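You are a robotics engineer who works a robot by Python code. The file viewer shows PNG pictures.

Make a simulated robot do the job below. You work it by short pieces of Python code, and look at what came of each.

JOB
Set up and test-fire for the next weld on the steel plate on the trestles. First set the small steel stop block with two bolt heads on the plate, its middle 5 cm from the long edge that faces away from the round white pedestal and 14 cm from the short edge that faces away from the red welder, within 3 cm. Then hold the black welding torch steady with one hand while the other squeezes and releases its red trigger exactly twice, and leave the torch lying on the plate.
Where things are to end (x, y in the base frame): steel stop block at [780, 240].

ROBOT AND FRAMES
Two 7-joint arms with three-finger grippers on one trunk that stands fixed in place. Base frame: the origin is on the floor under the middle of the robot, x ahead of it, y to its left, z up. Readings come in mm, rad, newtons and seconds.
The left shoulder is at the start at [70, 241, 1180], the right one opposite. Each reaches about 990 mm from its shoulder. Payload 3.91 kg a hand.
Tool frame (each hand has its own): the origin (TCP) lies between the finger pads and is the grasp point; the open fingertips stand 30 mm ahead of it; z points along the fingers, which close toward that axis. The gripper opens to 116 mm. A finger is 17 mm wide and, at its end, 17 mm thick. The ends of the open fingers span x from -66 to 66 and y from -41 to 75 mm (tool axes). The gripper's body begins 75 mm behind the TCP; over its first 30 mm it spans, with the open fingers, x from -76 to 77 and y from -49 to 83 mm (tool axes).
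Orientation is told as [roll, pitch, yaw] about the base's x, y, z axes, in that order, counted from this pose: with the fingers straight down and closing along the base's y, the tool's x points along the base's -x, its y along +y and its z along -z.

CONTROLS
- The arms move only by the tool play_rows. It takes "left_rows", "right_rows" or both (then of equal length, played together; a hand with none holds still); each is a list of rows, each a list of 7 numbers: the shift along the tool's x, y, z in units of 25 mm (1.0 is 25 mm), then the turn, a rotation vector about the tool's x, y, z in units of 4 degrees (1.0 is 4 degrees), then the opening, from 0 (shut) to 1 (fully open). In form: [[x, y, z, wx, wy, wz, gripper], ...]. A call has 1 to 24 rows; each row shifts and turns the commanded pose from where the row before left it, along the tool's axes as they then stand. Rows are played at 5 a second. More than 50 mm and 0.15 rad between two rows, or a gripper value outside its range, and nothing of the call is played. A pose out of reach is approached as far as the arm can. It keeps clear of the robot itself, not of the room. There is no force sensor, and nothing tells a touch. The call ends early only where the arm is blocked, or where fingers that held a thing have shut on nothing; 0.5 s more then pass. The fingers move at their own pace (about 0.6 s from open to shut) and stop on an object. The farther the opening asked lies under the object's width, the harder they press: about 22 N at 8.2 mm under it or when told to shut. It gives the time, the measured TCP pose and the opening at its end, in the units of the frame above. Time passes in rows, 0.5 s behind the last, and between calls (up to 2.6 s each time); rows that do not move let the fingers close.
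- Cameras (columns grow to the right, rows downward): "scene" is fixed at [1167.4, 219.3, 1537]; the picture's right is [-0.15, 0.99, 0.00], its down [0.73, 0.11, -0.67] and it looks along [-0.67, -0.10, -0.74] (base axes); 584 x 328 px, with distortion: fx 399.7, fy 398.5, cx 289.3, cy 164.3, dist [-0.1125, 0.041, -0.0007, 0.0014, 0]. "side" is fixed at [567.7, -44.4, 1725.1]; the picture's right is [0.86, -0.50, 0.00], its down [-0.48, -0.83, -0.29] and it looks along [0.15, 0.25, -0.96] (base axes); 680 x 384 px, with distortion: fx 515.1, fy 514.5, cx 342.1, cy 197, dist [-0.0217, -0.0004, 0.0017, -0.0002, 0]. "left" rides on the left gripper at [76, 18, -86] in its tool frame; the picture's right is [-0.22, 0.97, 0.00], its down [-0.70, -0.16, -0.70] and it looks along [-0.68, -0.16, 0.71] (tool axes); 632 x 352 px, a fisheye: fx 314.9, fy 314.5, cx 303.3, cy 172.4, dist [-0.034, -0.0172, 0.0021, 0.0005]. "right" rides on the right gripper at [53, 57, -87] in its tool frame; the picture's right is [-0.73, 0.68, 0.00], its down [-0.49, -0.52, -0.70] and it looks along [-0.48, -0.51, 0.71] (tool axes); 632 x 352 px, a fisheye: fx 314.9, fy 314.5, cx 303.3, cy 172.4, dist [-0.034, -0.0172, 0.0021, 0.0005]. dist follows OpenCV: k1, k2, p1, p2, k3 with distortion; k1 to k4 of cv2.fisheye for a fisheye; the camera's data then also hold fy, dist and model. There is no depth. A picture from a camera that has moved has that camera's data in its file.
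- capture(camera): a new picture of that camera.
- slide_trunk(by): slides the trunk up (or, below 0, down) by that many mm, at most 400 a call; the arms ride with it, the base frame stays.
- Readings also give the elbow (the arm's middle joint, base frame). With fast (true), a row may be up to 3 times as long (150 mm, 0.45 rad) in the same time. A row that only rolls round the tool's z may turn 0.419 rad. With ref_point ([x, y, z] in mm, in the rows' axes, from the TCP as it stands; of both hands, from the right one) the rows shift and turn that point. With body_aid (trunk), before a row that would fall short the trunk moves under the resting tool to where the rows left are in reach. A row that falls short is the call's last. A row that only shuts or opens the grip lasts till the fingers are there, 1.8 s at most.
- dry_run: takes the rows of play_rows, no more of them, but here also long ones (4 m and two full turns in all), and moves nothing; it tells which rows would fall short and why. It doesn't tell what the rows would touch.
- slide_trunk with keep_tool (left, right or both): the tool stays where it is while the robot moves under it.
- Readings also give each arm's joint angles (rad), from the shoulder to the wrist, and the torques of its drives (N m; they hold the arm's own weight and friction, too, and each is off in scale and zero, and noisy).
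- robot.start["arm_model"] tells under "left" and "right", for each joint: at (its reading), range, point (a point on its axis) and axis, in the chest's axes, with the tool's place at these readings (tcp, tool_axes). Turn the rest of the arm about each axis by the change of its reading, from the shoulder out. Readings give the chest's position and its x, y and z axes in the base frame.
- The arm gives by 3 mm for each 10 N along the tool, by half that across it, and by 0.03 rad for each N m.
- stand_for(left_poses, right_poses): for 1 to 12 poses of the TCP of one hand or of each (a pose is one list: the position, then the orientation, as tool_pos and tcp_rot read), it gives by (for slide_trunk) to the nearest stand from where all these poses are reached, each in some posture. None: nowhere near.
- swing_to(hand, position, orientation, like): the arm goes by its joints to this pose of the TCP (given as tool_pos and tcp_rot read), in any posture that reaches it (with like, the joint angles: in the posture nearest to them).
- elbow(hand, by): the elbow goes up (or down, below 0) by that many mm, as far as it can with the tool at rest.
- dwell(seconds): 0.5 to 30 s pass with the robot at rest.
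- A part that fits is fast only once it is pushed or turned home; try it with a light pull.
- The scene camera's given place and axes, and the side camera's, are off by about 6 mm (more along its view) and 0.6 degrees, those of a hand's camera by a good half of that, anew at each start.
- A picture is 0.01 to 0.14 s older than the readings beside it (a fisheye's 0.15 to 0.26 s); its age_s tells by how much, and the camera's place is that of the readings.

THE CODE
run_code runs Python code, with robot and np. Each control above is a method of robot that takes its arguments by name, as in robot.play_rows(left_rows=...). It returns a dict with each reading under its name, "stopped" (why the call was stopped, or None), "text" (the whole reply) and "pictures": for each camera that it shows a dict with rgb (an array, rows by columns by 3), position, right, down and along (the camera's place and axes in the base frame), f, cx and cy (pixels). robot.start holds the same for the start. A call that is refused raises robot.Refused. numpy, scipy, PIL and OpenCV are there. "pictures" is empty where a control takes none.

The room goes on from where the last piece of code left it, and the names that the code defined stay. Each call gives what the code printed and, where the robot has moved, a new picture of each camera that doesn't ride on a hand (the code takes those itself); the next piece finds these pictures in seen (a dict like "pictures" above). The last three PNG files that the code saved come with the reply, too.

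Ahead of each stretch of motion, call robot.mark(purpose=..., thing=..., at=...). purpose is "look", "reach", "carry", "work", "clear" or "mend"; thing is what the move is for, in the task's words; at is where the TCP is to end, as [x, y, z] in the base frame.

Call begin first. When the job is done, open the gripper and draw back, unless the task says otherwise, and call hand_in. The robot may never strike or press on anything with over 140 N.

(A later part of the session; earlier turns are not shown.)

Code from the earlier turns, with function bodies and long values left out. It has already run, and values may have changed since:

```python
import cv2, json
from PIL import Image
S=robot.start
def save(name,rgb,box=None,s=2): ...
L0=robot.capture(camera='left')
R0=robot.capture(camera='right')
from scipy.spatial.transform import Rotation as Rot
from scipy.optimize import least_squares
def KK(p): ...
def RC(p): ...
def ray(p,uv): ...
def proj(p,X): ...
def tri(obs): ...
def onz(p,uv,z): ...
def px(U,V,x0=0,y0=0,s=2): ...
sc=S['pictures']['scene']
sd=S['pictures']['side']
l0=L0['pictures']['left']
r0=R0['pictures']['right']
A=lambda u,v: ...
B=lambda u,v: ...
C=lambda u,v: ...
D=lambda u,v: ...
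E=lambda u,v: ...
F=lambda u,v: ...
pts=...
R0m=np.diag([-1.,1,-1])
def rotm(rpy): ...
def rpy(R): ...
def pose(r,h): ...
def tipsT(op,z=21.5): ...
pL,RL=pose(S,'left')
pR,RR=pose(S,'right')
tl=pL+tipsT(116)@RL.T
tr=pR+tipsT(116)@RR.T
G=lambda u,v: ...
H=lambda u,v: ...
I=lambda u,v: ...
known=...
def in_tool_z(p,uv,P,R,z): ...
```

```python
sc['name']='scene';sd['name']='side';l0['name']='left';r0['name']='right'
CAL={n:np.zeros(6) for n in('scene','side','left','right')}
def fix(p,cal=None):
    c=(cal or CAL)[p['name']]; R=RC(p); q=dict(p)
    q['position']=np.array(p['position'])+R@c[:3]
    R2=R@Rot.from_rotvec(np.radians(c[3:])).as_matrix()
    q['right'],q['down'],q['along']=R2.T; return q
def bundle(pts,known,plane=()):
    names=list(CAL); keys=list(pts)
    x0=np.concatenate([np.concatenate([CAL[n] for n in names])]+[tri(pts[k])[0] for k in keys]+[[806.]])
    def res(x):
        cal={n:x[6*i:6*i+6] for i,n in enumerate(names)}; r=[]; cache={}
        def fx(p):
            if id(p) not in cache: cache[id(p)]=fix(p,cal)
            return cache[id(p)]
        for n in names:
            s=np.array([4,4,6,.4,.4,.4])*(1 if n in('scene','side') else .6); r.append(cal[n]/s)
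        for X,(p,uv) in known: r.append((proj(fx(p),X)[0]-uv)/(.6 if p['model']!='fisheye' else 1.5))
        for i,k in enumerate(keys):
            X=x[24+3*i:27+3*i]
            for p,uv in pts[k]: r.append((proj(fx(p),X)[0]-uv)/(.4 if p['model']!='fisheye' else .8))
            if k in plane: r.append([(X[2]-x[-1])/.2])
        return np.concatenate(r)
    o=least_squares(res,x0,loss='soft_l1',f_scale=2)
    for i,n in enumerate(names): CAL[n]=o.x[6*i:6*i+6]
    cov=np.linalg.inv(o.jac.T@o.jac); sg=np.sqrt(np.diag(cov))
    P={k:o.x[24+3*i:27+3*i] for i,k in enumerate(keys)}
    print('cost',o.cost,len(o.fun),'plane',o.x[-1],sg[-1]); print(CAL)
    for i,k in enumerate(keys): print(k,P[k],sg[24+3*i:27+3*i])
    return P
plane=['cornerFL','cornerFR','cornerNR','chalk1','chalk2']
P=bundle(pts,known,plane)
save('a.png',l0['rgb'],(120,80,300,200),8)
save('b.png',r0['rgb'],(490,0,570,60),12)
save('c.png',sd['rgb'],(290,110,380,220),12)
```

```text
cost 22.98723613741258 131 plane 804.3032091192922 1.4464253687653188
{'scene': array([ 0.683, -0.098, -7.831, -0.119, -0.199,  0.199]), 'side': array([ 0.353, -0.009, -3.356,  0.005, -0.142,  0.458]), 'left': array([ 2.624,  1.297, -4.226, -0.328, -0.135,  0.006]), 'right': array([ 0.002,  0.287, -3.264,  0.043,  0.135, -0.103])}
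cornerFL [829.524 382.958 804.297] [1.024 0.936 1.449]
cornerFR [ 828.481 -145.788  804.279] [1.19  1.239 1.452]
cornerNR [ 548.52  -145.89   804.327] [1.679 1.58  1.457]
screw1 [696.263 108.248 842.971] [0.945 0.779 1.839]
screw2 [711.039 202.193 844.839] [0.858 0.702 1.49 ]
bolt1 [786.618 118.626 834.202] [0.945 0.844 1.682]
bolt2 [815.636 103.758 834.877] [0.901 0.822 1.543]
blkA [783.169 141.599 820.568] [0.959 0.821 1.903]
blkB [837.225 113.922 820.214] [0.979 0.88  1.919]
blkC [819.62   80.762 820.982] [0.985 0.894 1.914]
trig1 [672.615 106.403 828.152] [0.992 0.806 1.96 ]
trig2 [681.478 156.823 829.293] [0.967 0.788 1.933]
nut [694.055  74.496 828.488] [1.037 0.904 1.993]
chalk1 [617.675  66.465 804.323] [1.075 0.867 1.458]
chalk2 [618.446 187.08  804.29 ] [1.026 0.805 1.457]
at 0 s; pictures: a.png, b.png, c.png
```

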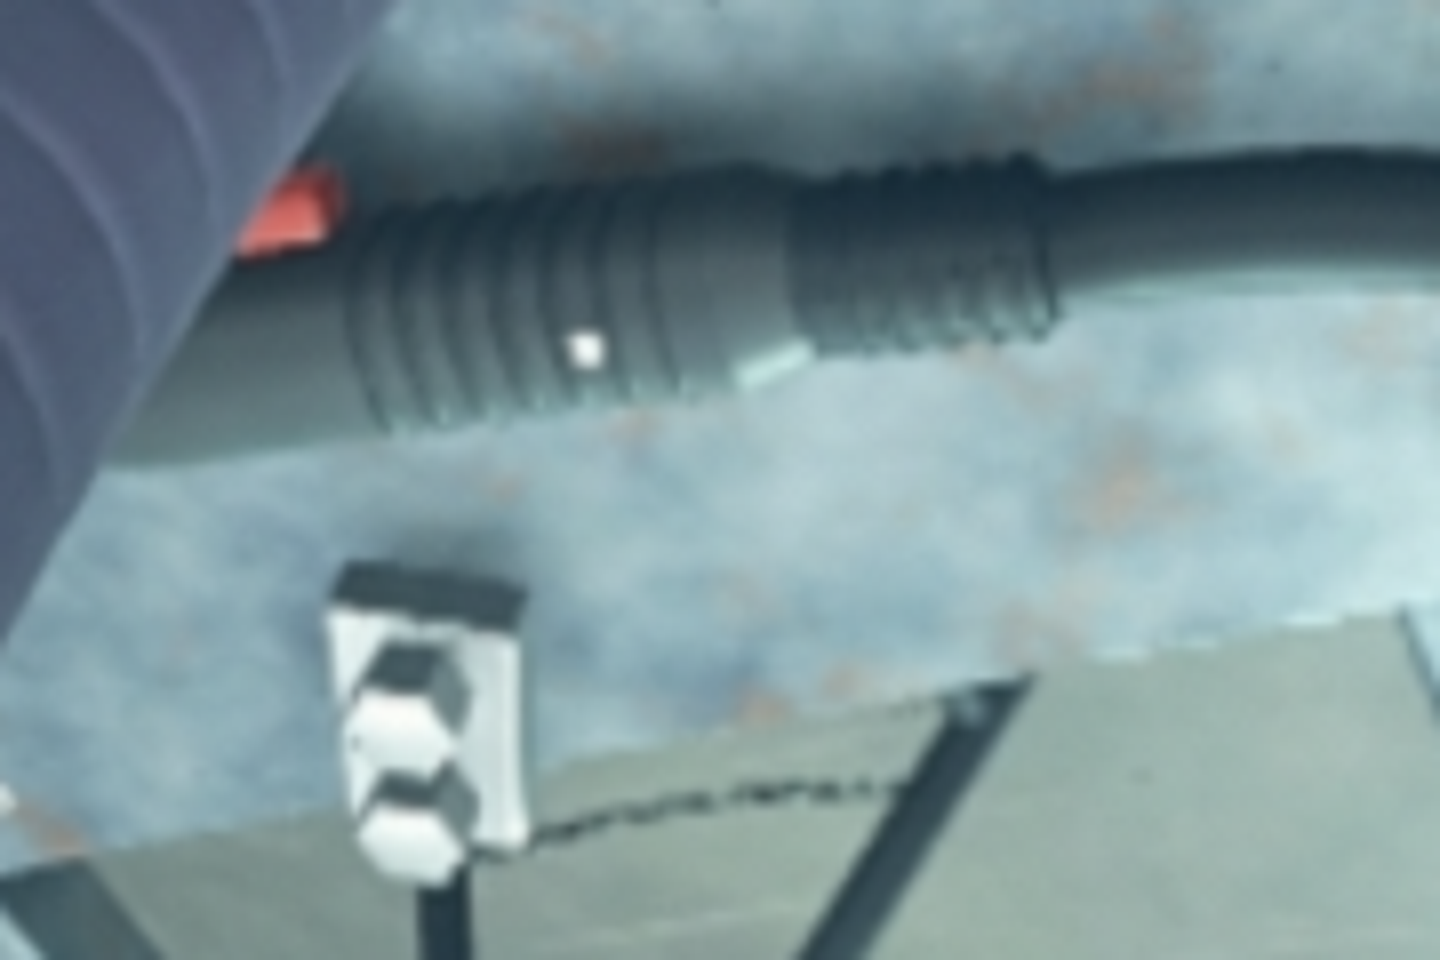

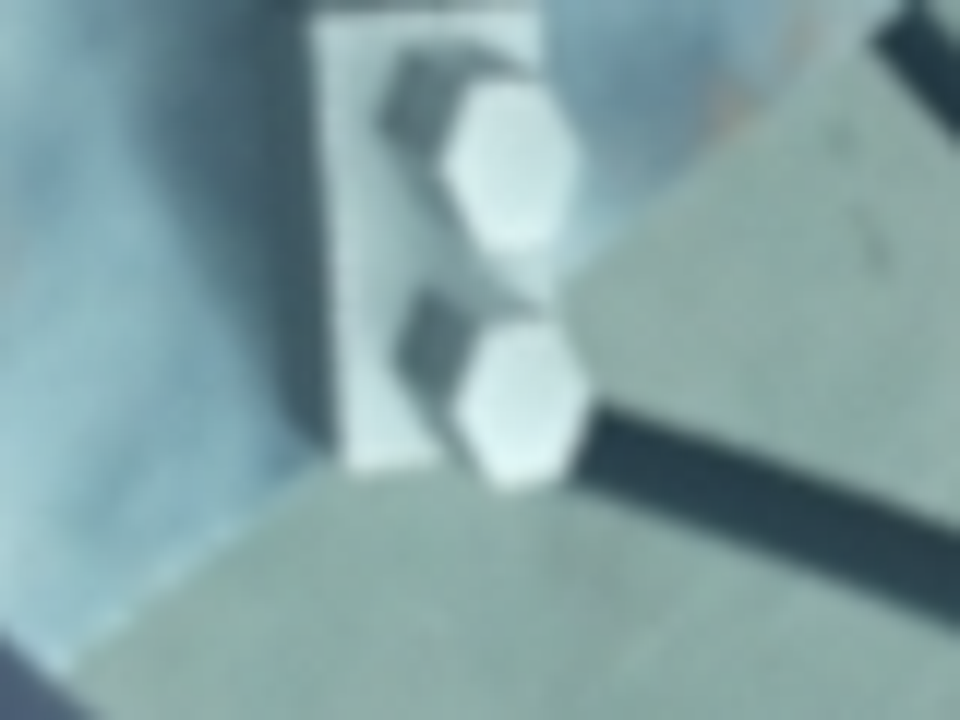

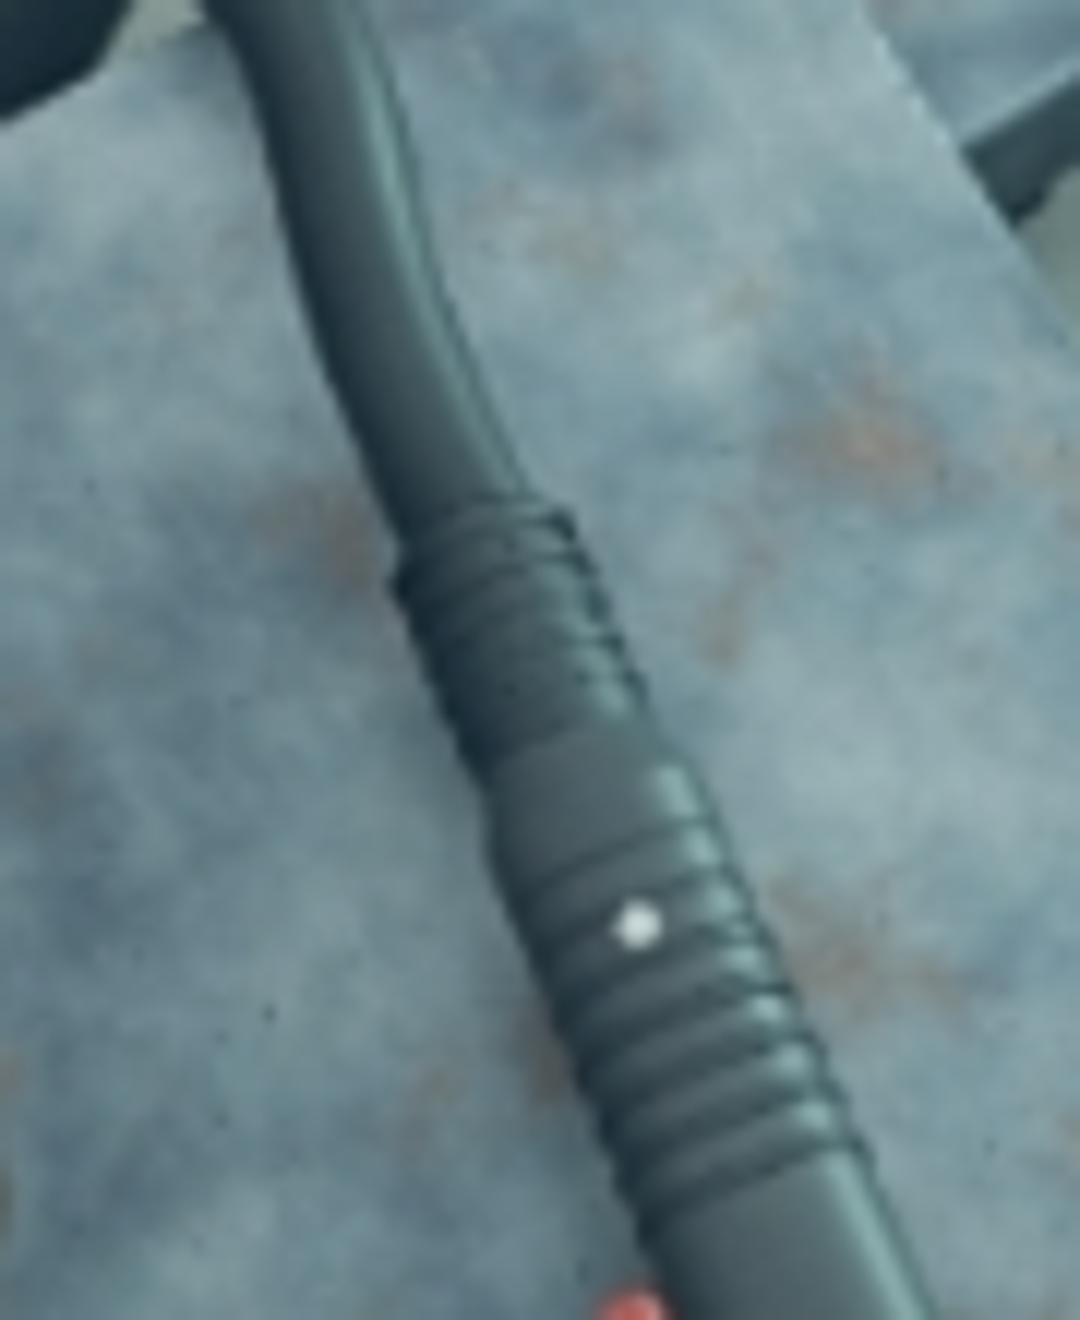

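```python
ZP=805.
def ortho(p,O,ex,ey,xr,yr,s=5,grid=20):
    xs=np.arange(xr[0],xr[1],1/s); ys=np.arange(yr[0],yr[1],1/s)
    XX,YY=np.meshgrid(xs,ys); W=np.array(O)+XX[...,None]*ex+YY[...,None]*ey
    uv=proj(fix(p),W.reshape(-1,3)).reshape(len(ys),len(xs),2).astype(np.float32)
    im=cv2.remap(np.asarray(p['rgb']).astype(np.uint8),uv[...,0],uv[...,1],cv2.INTER_CUBIC)
    ov=im.copy()
    for x in range(int(np.ceil(xr[0]/grid)*grid),xr[1],grid):
        c=int((x-xr[0])*s); cv2.line(ov,(c,0),(c,len(ys)),(255,255,0),1); cv2.putText(im,str(x),(c+2,12),0,.45,(255,255,0),1)
    for y in range(int(np.ceil(yr[0]/grid)*grid),yr[1],grid):
        c=int((y-yr[0])*s); cv2.line(ov,(0,c),(len(xs),c),(255,255,0),1); cv2.putText(im,str(y),(2,c-2),0,.45,(255,255,0),1)
    return cv2.addWeighted(im,.7,ov,.3,0)
u=P['screw2']-P['screw1'];u[2]=0;u/=np.linalg.norm(u); v=np.array([u[1],-u[0],0]); O=np.array([*P['screw1'][:2],824.5])
print(u,v,np.degrees(np.arctan2(u[1],u[0])))
Image.fromarray(np.vstack([ortho(p,O,u,v,(-130,220),(-60,70),4) for p in(sd,sc,l0)])).save('a.png')
```

```text
[0.155 0.988 0.   ] [ 0.988 -0.155  0.   ] 81.06162289690205
at 0 s; pictures: a.png
```

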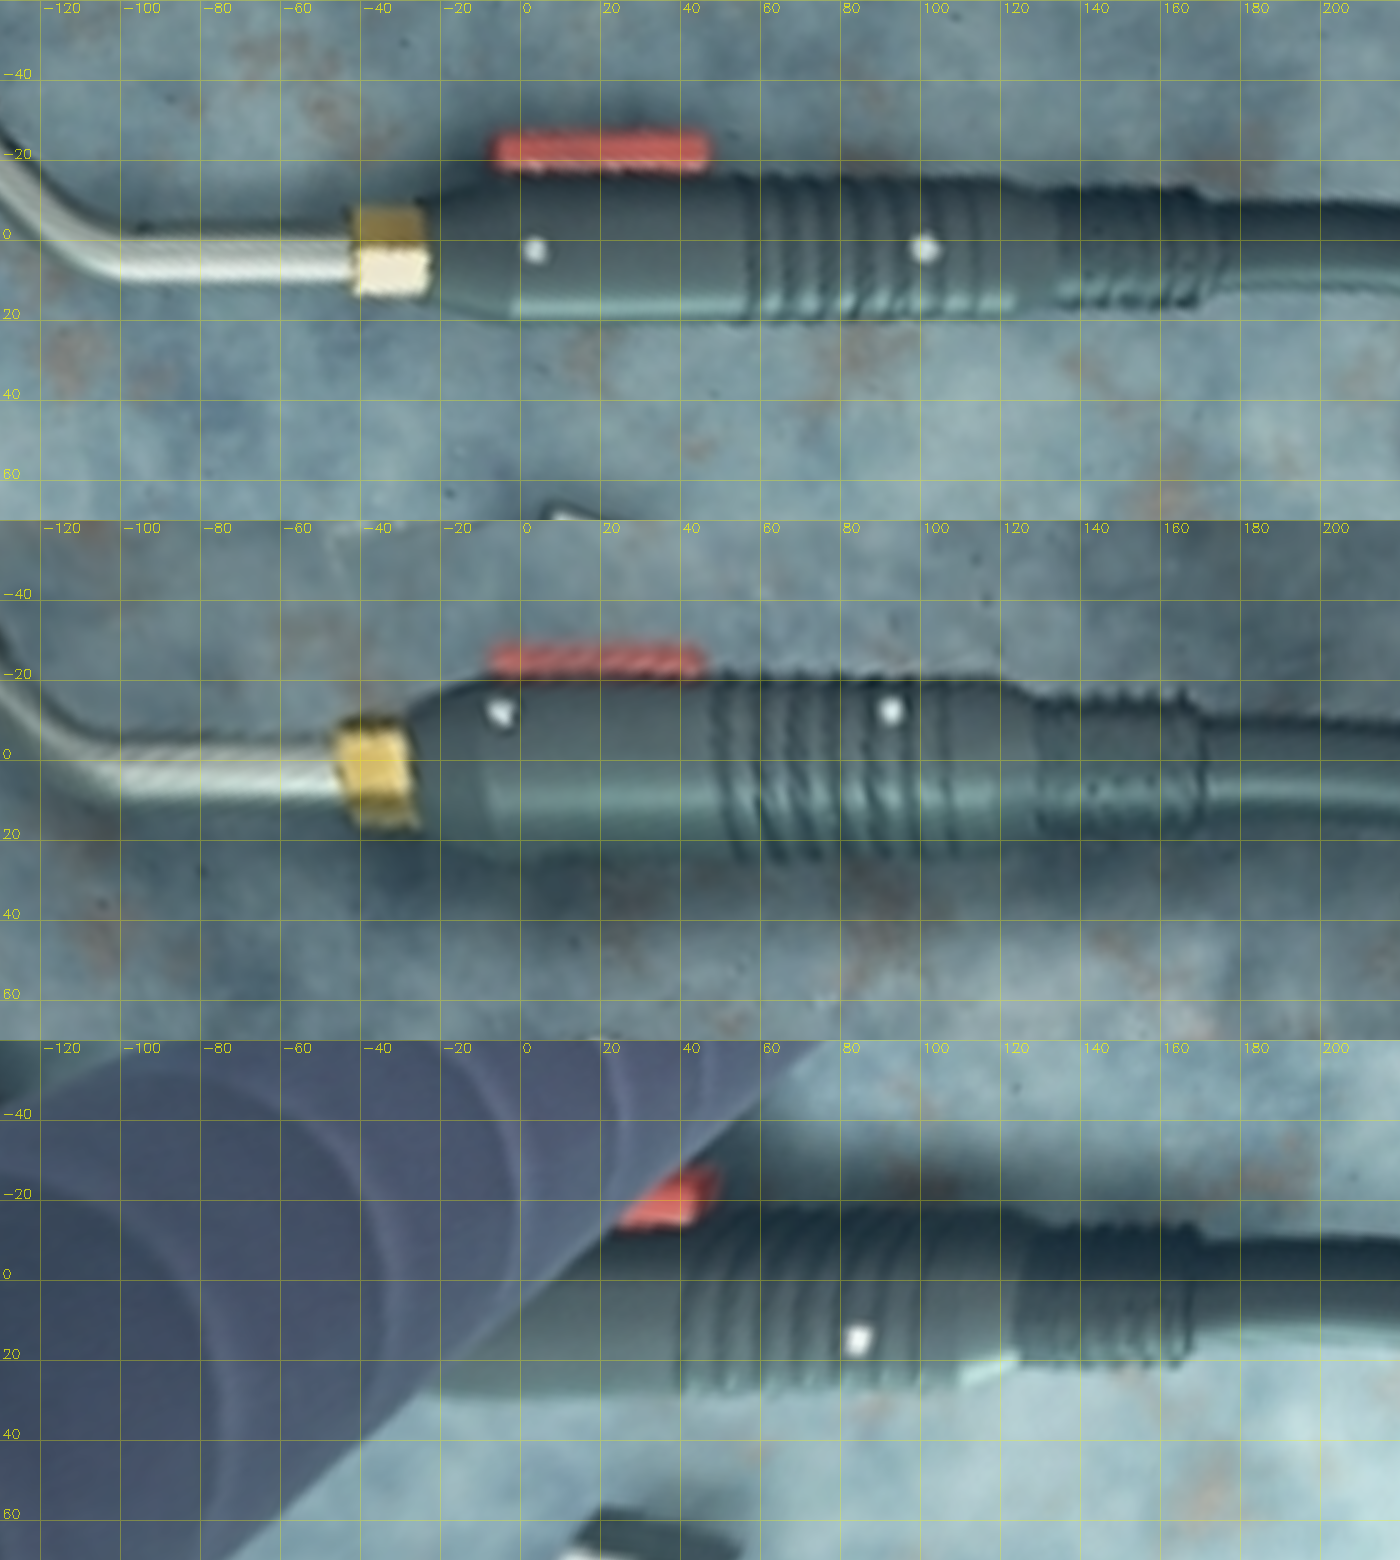

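```python
ez=np.array([0,0,1.])
def yawR(deg): return rotm([0,0,np.radians(deg)])
def lean(R,toward,deg):  # wrist leans toward the horizontal direction
    ax=np.cross(ez,toward); ax/=np.linalg.norm(ax); return Rot.from_rotvec(ax*np.radians(deg)).as_matrix()@R
def rows_from(p0,R0_,seq):
    rows=[]
    for p,R,op in seq:
        d=R0_.T@(np.array(p)-p0)/25; w=np.degrees(Rot.from_matrix(R0_.T@R).as_rotvec())/4
        rows.append([*map(float,d),*map(float,w),float(np.clip(op/116,0,1))]); p0,R0_=np.array(p,float),R
    return rows
def T(a,b,z): return np.array([*(O+a*u+b*v)[:2],z])
bc=np.array([801.2,111.2,0]); ba=np.radians(-27.1); bd=np.array([np.cos(ba),np.sin(ba),0])
g1=bc+7*bd+ez*838; Rg=yawR(2.9); g2=np.array([783,245,838])+7*bd
print(robot.stand_for(left_poses=[[*g1,*rpy(Rg)],[*g2,*rpy(Rg)]])['text'])
print(robot.dry_run(left_rows=rows_from(pL,RL,[(g1+60*ez,Rg,70),(g1,Rg,70),(g1+30*ez,Rg,70),(g2,Rg,70)]))['text'])
for uL,tL,tR in[(118,14,10),(118,18,12),(135,18,12)]:
    RhL=lean(yawR(21.06),u,tL); RhR=lean(yawR(-158.94),-u,tR)
    hL=T(uL,-6,824)-21.5*RhL[:,2]; hR=T(27,9,824)-21.5*RhR[:,2]
    sl=[(hL+60*ez,RhL,66),(hL,RhL,66),(hL,RhL,52),(hL,RhL,52)]
    sr=[((pR+hR)/2+40*ez,yawR(-80),90),(hR+80*ez-60*u,RhR,85),(hR-50*RhR[:,2],RhR,85),(hR,RhR,85)]
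    d=robot.dry_run(left_rows=rows_from(pL,RL,sl),right_rows=rows_from(pR,RR,sr)); print(uL,tL,tR,d['text'])
print(d.keys())
```

```text
by: None
every row is in reach
118 14 10 every row is in reach
118 18 12 every row is in reach
135 18 12 every row is in reach
dict_keys(['stopped', 'text', 'every row is in reach', 'pictures'])
at 0 s; pictures: scene, side
```

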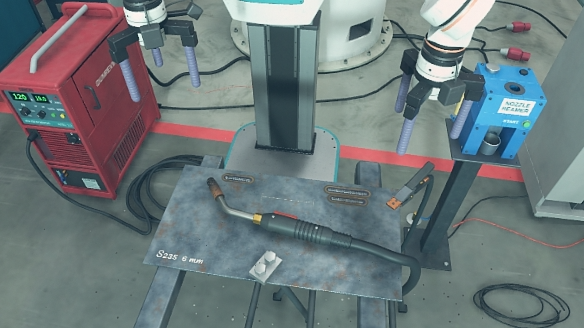

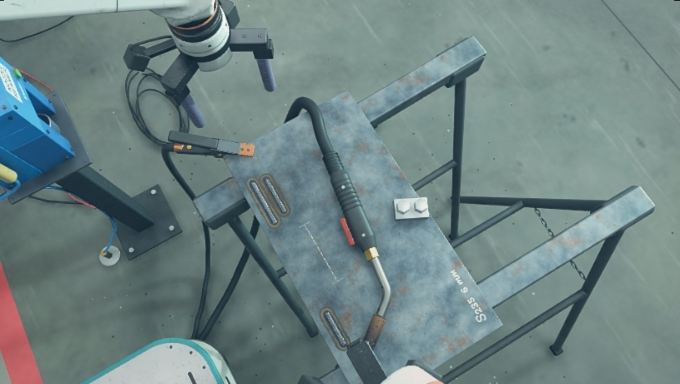

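```python
AM=S['arm_model']
def fk(h,q,rd=S):
    m=AM[h]; R=np.eye(3); t=np.zeros(3); js=[]
    for i in range(7):
        a=np.array(m['axis'][i]); a/=np.linalg.norm(a); p=np.array(m['point'][i]); js.append(R@p+t)
        Ri=Rot.from_rotvec(a*(q[i]-m['at'][i])).as_matrix(); t=R@(p-Ri@p)+t; R=R@Ri
    Cx=np.array(rd['chest axes']).T; c=np.array(rd['chest position'])
    return c+Cx@(R@np.array(m['tcp'])+t), Cx@R@np.array(m['tool_axes']).T, c+np.array(js)@Cx.T
q=np.array(AM['left']['at'])
for e in(0.035,.1,.2,.3,.4,.5,.6,.8,1):
    q[3]=e; _,_,j=fk('left',q); print(e,np.linalg.norm(j[5]-j[1]))
print('need',np.linalg.norm(g1+225*ez-j[1]))
for dx in(0,5,10,20,30,50):
    print(dx,robot.dry_run(left_rows=rows_from(pL,RL,[(g1+60*ez,Rg,70),(g1+[dx,0,0],Rg,70)]))['text'])
for dx in(-10,-20,-30,-50):
    print(dx,robot.stand_for(left_poses=[[*(g1+[dx,0,0]),*rpy(Rg)]])['text'])
for uL,tL,tR in[(118,8,8),(100,8,8),(90,0,0),(50,0,0)]:
    RhL=lean(yawR(21.06),u,tL); RhR=lean(yawR(-158.94),-u,tR)
    hL=T(uL,-6,824)-21.5*RhL[:,2]; hR=T(27,9,824)-21.5*RhR[:,2]
    sl=[(hL+60*ez,RhL,66),(hL,RhL,66),(hL,RhL,52),(hL,RhL,52)]
    sr=[((pR+hR)/2+40*ez,yawR(-80),90),(hR+80*ez-60*u,RhR,85),(hR-50*RhR[:,2],RhR,85),(hR,RhR,85)]
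    d=robot.dry_run(left_rows=rows_from(pL,RL,sl),right_rows=rows_from(pR,RR,sr)); print(uL,tL,tR,d['text'])
```

```text
0.035 760.9757394251437
0.1 762.2548359782323
0.2 762.6515094944749
0.3 761.1432292627231
0.4 757.7337731281316
0.5 752.4316806693093
0.6 745.2502323378128
0.8 725.3258883959471
1 698.160287183937
need 757.9088410826263
0 every row is in reach
5 every row is in reach
10 left hand would fall short: row 2 (row 2: the arm is stretched; short by 8.0 mm and 0.0 rad; the last pose is in reach with the trunk moved by -50.0 mm; with body_aid the robot looks for a place from which the rows are in reach)
20 left hand would fall short: row 2 (row 2: the arm is stretched; short by 28.0 mm and 0.0 rad; no clear posture reaches the last pose from here; it does with the tool turned by [0.017, -0.524, 0.0] rad about the base axes; with body_aid the robot looks for a place from which the rows are in reach)
30 left hand would fall short: row 2 (row 2: the arm is stretched; short by 41.0 mm and 0.0 rad; no clear posture reaches the last pose from here; it does with the tool turned by [0.017, -0.524, 0.0] rad about the base axes; with body_aid the robot looks for a place from which the rows are in reach)
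50 left hand would fall short: row 2 (row 2: the arm is stretched; short by 58.0 mm and 0.0 rad; no clear posture reaches the last pose from here; it does with the tool turned by [0.017, -0.524, 0.0] rad about the base axes; with body_aid the robot looks for a place from which the rows are in reach)
-10 by: None
-20 by: None
-30 by: -100.0
-50 by: -100.0
118 8 8 every row is in reach
100 8 8 every row is in reach
90 0 0 right hand would fall short: row 3, 4 (row 3: the arm would meet the other arm; short by 28.0 mm and 0.0 rad; another posture of the arm reaches the last pose; with body_aid the robot looks for a place from which the rows are in reach)
50 0 0 left hand would fall short: row 2 (row 2: the arm would meet the other arm; short by 35.0 mm and 0.0 rad; another posture of the arm reaches the last pose; with body_aid the robot looks for a place from which the rows are in reach)
right hand would fall short: row 2 (row 2: the arm would meet the other arm; short by 60.0 mm and 0.663 rad; another posture of the arm reaches the last pose; with body_aid the robot looks for a place from which the rows are in reach)
at 0 s; pictures: scene, side
```

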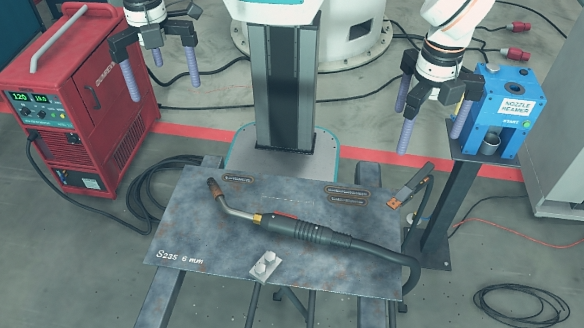

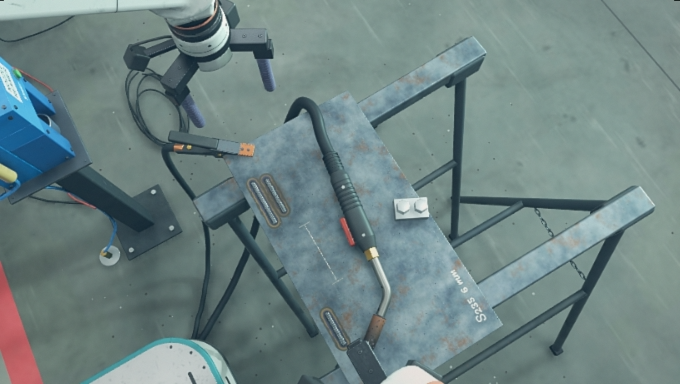

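```python
from math import comb
CMD={'left':[pL,RL,116.],'right':[pR,RR,116.]}
def ease(t): return .5-.5*np.cos(np.pi*t)
def seg(start,p,R,op,n,via=(),rspan=(0,1),ospan=(0,1)):
    p0,Ra,o0=start; cp=np.array([p0,*via,p],float); k=len(cp)-1
    ts=np.linspace(0,1,400); cur=sum(comb(k,i)*((ts**i*(1-ts)**(k-i))[:,None])*cp[i] for i in range(k+1))
    L=np.r_[0,np.cumsum(np.linalg.norm(np.diff(cur,axis=0),axis=1))]+ts*1e-9
    w=Rot.from_matrix(R@Ra.T).as_rotvec(); out=[]
    sp=lambda t,s:ease(np.clip((t-s[0])/(s[1]-s[0]),0,1))
    for i in range(1,n+1):
        t=i/n; pos=np.array([np.interp(ease(t)*L[-1],L,cur[:,j]) for j in range(3)])
        out.append((pos,Rot.from_rotvec(w*sp(t,rspan)).as_matrix()@Ra,o0+(op-o0)*sp(t,ospan)))
    return out
def args(left=None,right=None):
    a={}
    for h,s in(('left',left),('right',right)):
        if s: a[h+'_rows']=rows_from(CMD[h][0],CMD[h][1],s)
    return a
def play(left=None,right=None,check=True):
    global last
    a=args(left,right)
    if check:
        d=robot.dry_run(**a)['text']
        if 'every row is in reach' not in d: raise RuntimeError(d)
    last=r=robot.play_rows(**a)
    for h,s in(('left',left),('right',right)):
        if s:
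            CMD[h]=list(s[-1]); p,R=pose(r,h)
            print(h,'at',p,'err',p-s[-1][0],'rot err deg',np.degrees(Rot.from_matrix(R@s[-1][1].T).as_rotvec()),'open',r[h+'_opening'],'\n  q',r[h+'_joint angles'],'tq',r[h+'_joint torques'])
    print('clock',r['clock'],'stopped',r['stopped'])
    if r['stopped']: raise RuntimeError(r['text'])
    return r
def cap(n):
    p=robot.capture(camera=n)['pictures'][n]; p['name']=n; return p
Rg=lean(yawR(2.9),-bd,4)
g1=bc+6.5*bd+ez*817.6-21.5*Rg[:,2]; pre=g1+55*ez
robot.mark(purpose='reach',thing='steel stop block',at=list(map(float,g1)))
play(left=seg(CMD['left'],pre,Rg,72,15,via=[pre+[-10,12,90]]))
l1=cap('left'); sc1=cap('scene'); sd1=cap('side'); st1=last
save('a.png',l1['rgb']); save('b.png',sc1['rgb'],(200,150,360,310),7); save('c.png',sd1['rgb'],(340,120,490,270),7)
```

```text
left at [805.  109.9 896.1] err [-0.651  0.978  2.052] rot err deg [-0.007  0.083 -0.268] open 71.9 
  q [1.894, -0.141, 0.099, 0.775, 0.309, -1.229, 0.565] tq [31.19, -0.67, 3.48, -7.47, 0.18, -0.27, 0.11]
clock 4.2 stopped None
at 4 s; pictures: scene, side, a.png, b.png, c.png
```

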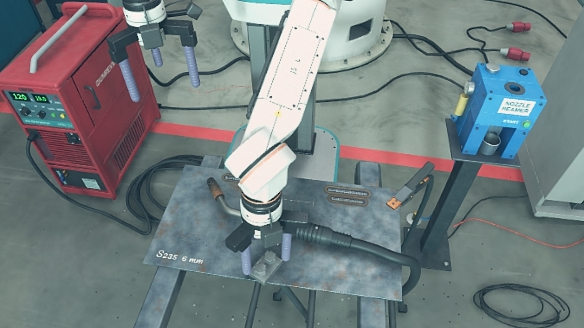

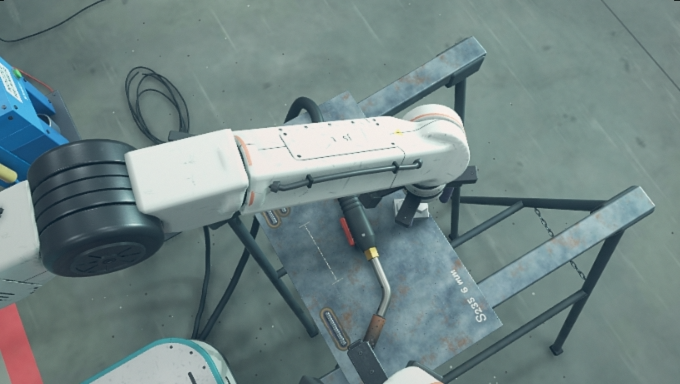

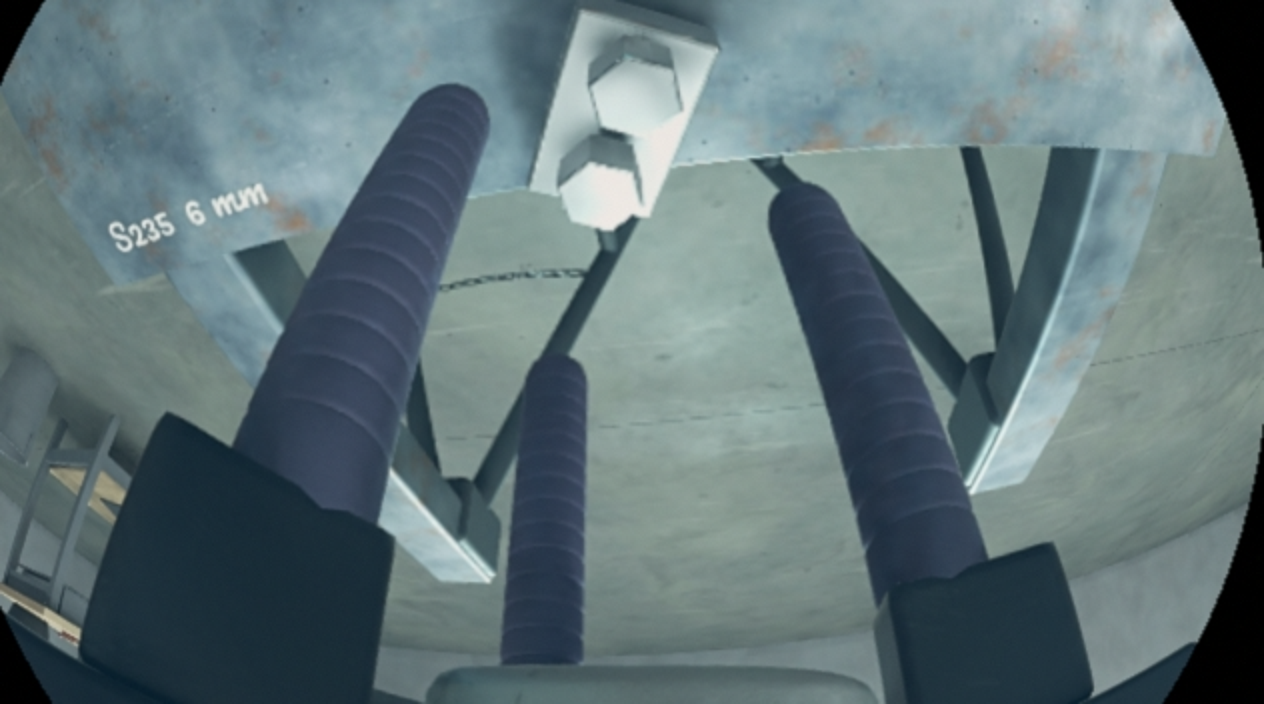

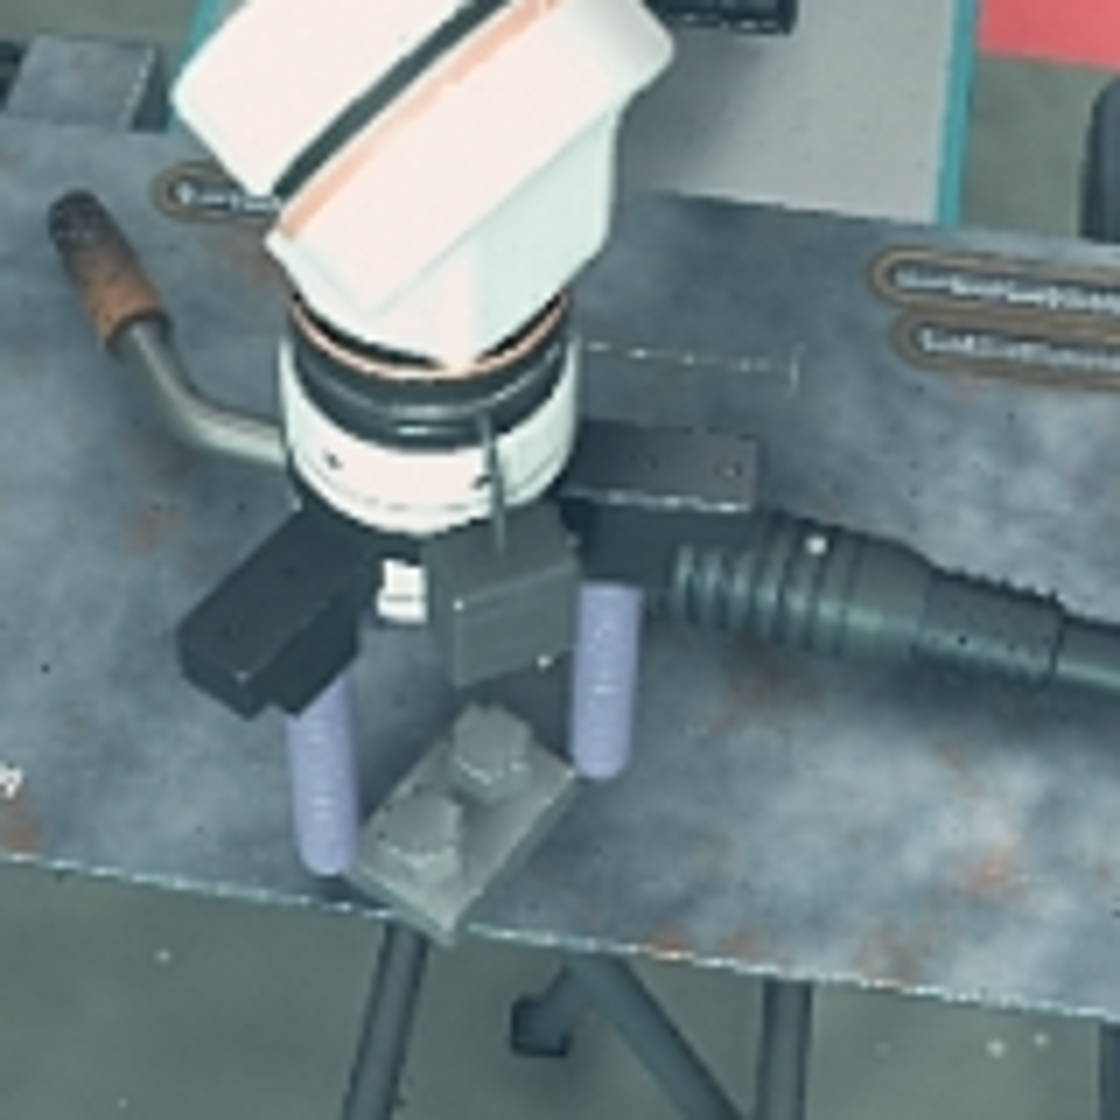

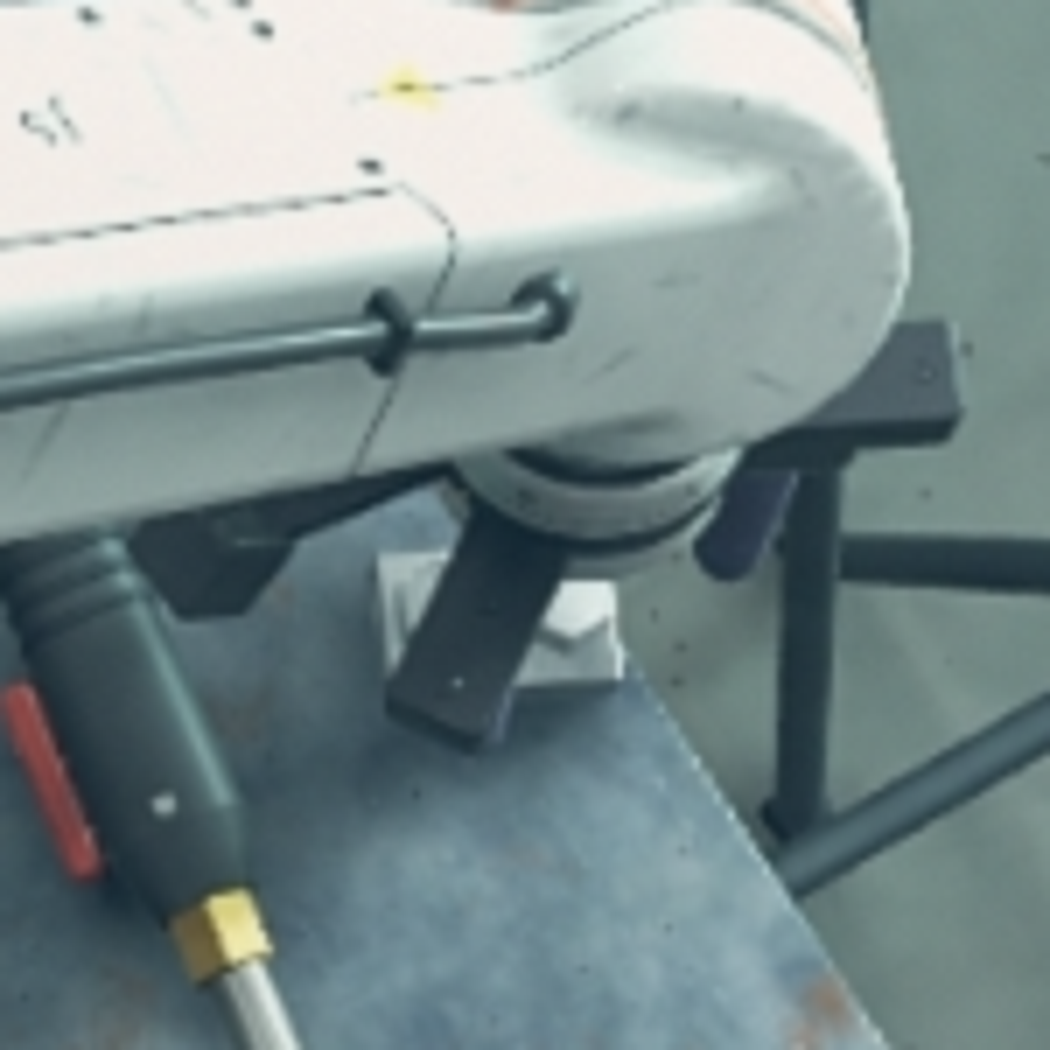

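```python
J=lambda a,b:(l1,px(a,b)); K1=lambda a,b:(sc1,px(a,b,200,150,7)); K2=lambda a,b:(sd1,px(a,b,340,120,7))
p1,R1=pose(st1,'left'); t1=p1+tipsT(71.9)@R1.T
kn1=[(t1[0],J(805,215)),(t1[1],J(450,120)),(t1[2],J(556,381)),(t1[0],K1(601,751)),(t1[2],K1(329,848)),(t1[2],K2(725,551))]
for X,(p,uv) in kn1: print(proj(fix(p),X)[0]-uv)
new={'bolt1':J(636,97),'bolt2':J(600,198),'blkA':J(718,50),'blkB':J(648,217),'blkC':J(529,188),'cornerFL':J(1215,155),'cornerFR':J(116,287)}
for k,o in new.items():
    print(k,proj(fix(l1),P[k])[0]-o[1]); pts[k].append(o)
known+=kn1
E8=lambda a,b:(l0,px(a,b,120,80,8)); F12=lambda a,b:(r0,px(a,b,490,0,12))
pts['blkD']=[J(581,10),C(912,708),E8(329,607),F12(311,17)]
pts['blkA']+=[E8(518,633),F12(540,12)]; pts['blkB']+=[E8(527,848)]; pts['blkC']+=[F12(345,473)]
pts['bolt1'][2]=E8(402,733);pts['bolt2'][2]=E8(412,838);pts['bolt1'][3]=F12(510,165);pts['bolt2'][3]=F12(523,404)
pts['rust1']=[J(822,138),B(735,1068)]
del pts['rust1']
P=bundle(pts,known,plane)
print((P['blkA']+P['blkB']+P['blkC']+P['blkD'])/4, P['blkB']-P['blkA'],P['blkC']-P['blkD'],np.linalg.norm(P['blkA']-P['blkD']),np.linalg.norm(P['blkB']-P['blkC']))
```

```text
[0.057 2.545]
[0.246 1.806]
[0.853 0.867]
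[ 0.25  -0.156]
[ 0.517 -0.324]
[ 0.406 -1.76 ]
bolt1 [-1.688 -3.946]
bolt2 [-1.755 -4.125]
blkA [-1.456 -1.271]
blkB [-2.51  -1.105]
blkC [-1.05 -0.94]
cornerFL [-1.927  0.794]
cornerFR [ 1.867 -2.452]
cost 21.91285978335299 173 plane 806.2745577217627 0.8789486326795198
{'scene': array([ 1.966,  0.316, -7.322, -0.074, -0.27 ,  0.137]), 'side': array([ 0.377, -0.207, -2.641,  0.066, -0.118,  0.25 ]), 'left': array([ 2.475,  1.536, -3.523, -0.35 , -0.087,  0.1  ]), 'right': array([-0.624,  0.362, -3.619,  0.016,  0.401, -0.015])}
cornerFL [829.011 383.22  806.246] [0.765 0.789 0.881]
cornerFR [ 829.564 -144.411  806.301] [0.774 0.828 0.885]
cornerNR [ 549.538 -144.529  806.269] [1.326 1.44  0.897]
screw1 [697.205 108.821 844.9  ] [0.708 0.638 1.578]
screw2 [711.461 202.749 845.859] [0.646 0.592 1.18 ]
bolt1 [787.775 119.212 838.319] [0.536 0.404 1.02 ]
bolt2 [816.584 104.678 838.232] [0.584 0.426 0.954]
blkA [783.956 142.302 822.123] [0.549 0.435 1.142]
blkB [837.825 115.229 821.842] [0.642 0.463 1.034]
blkC [820.193  81.673 822.563] [0.607 0.469 1.036]
trig1 [673.637 106.906 830.15 ] [0.752 0.69  1.692]
trig2 [682.33  157.222 831.203] [0.752 0.691 1.672]
nut [695.117  75.138 830.57 ] [0.781 0.746 1.709]
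chalk1 [618.968  66.923 806.297] [0.772 0.739 0.899]
chalk2 [619.396 187.211 806.26 ] [0.781 0.738 0.899]
blkD [767.138 108.627 821.598] [0.692 0.45  1.658]
[802.278 111.958 822.031] [ 53.869 -27.073  -0.282] [ 53.055 -26.954   0.965] 37.64451088943337 37.9134119820544
at 4 s; pictures: none, as the robot has not moved
```

```python
ZP=806.2; bc=np.array([802.3,112.0,0])
g1=bc+6.3*bd+ez*817.6-21.5*Rg[:,2]
robot.mark(purpose='reach',thing='steel stop block',at=list(map(float,g1)))
r=play(left=seg(CMD['left'],g1,Rg,64,6))
e=pose(r,'left')[0]-g1
if np.abs(e).max()<1.8:
    play(left=[(g1,Rg,50),(g1,Rg,30),(g1,Rg,30)])
l2=cap('left'); sc2=cap('scene'); save('a.png',l2['rgb']); save('b.png',sc2['rgb'],(200,170,340,310),7)
```

```text
left at [804.6 109.5 839.6] err [-1.973 -0.313  0.552] rot err deg [ 0.178 -0.195 -0.314] open 66.1 
  q [1.789, -0.15, 0.082, 0.719, 0.284, -1.168, 0.546] tq [31.88, -0.87, 3.57, -6.58, 0.1, -0.33, 0.06]
clock 5.6 stopped None
at 6 s; pictures: scene, side, a.png, b.png
```

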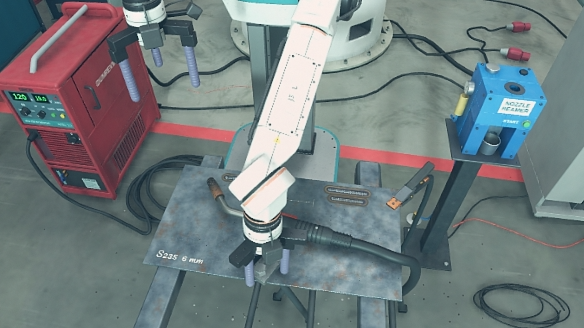

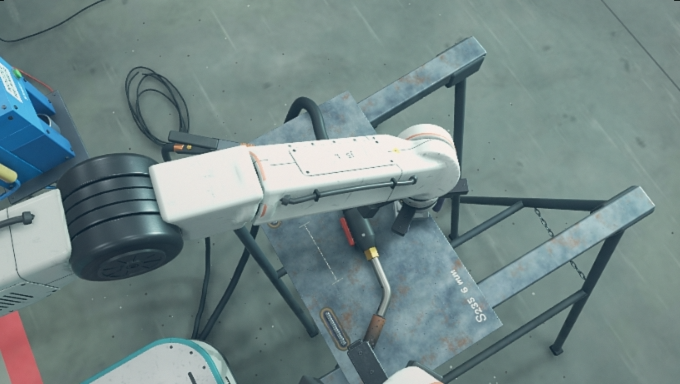

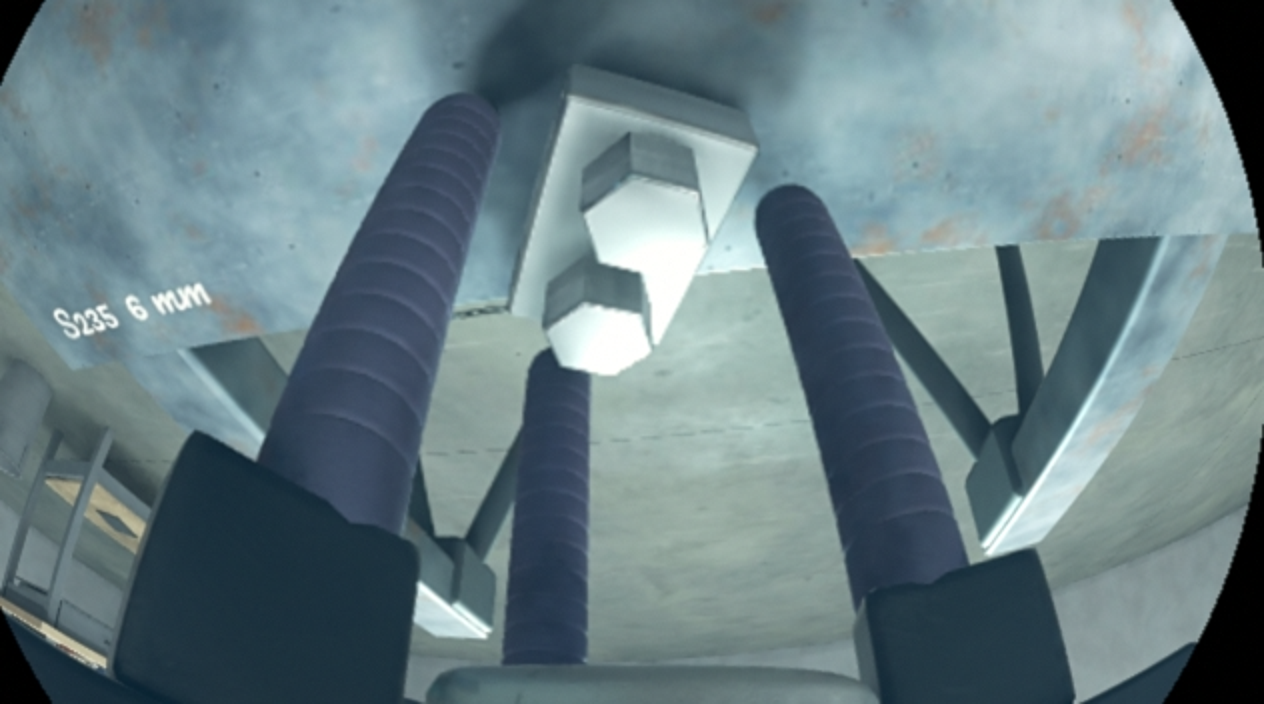

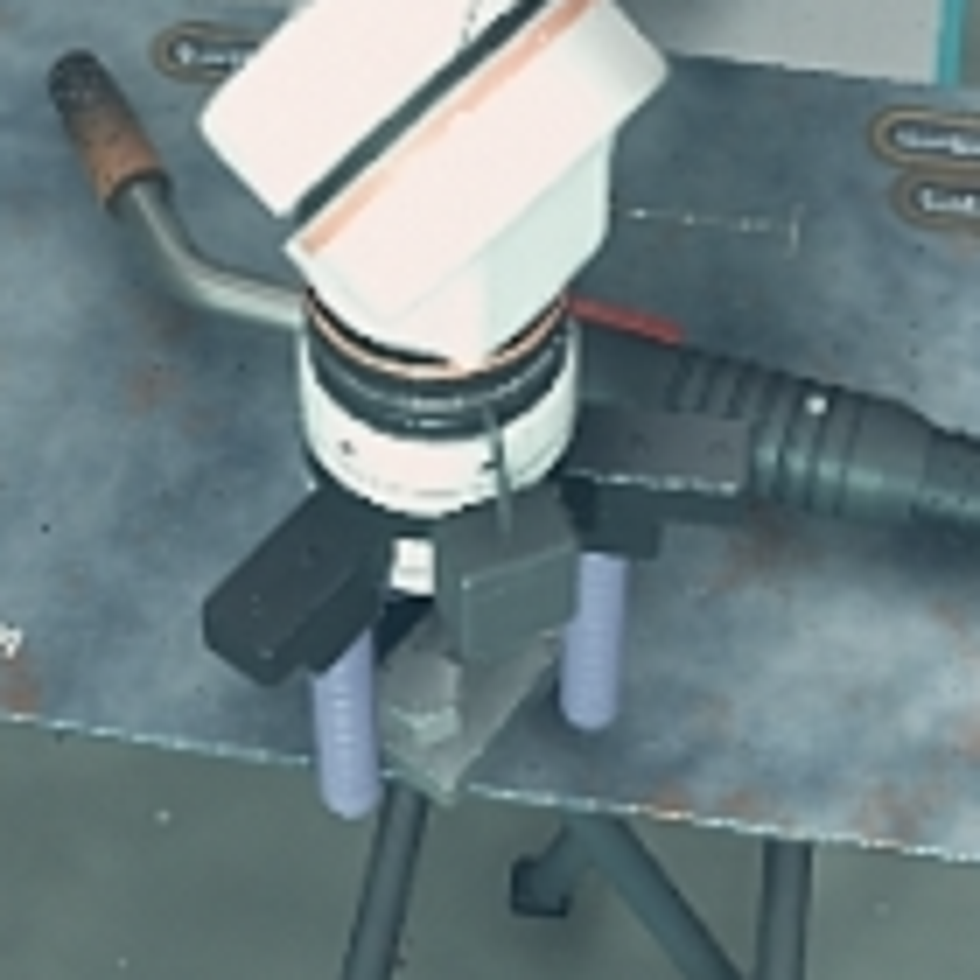

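```python
g1=g1+[1,.5,0]
r=play(left=[(g1,Rg,52),(g1,Rg,30)])
gm,gR=pose(r,'left')
l3=cap('left'); save('a.png',l3['rgb'])
for k,uv in {'blkD':(567,96),'blkA':(758,148),'blkC':(509,315)}.items(): print(k,onz(fix(l2),px(*uv),822.1),P[k])
```

```text
left at [806.  110.8 840.5] err [-1.573  0.487  1.452] rot err deg [ 0.178 -0.195 -0.314] open 48.3 
  q [1.78, -0.15, 0.08, 0.702, 0.286, -1.18, 0.55] tq [30.72, -0.23, 3.39, -6.9, 0.01, -0.27, 0.03]
clock 6.3 stopped None
blkD [768.085 109.709 822.1  ] [767.138 108.627 821.598]
blkA [784.461 143.175 822.1  ] [783.956 142.302 822.123]
blkC [821.115  83.288 822.1  ] [820.193  81.673 822.563]
at 6 s; pictures: scene, side, a.png
```

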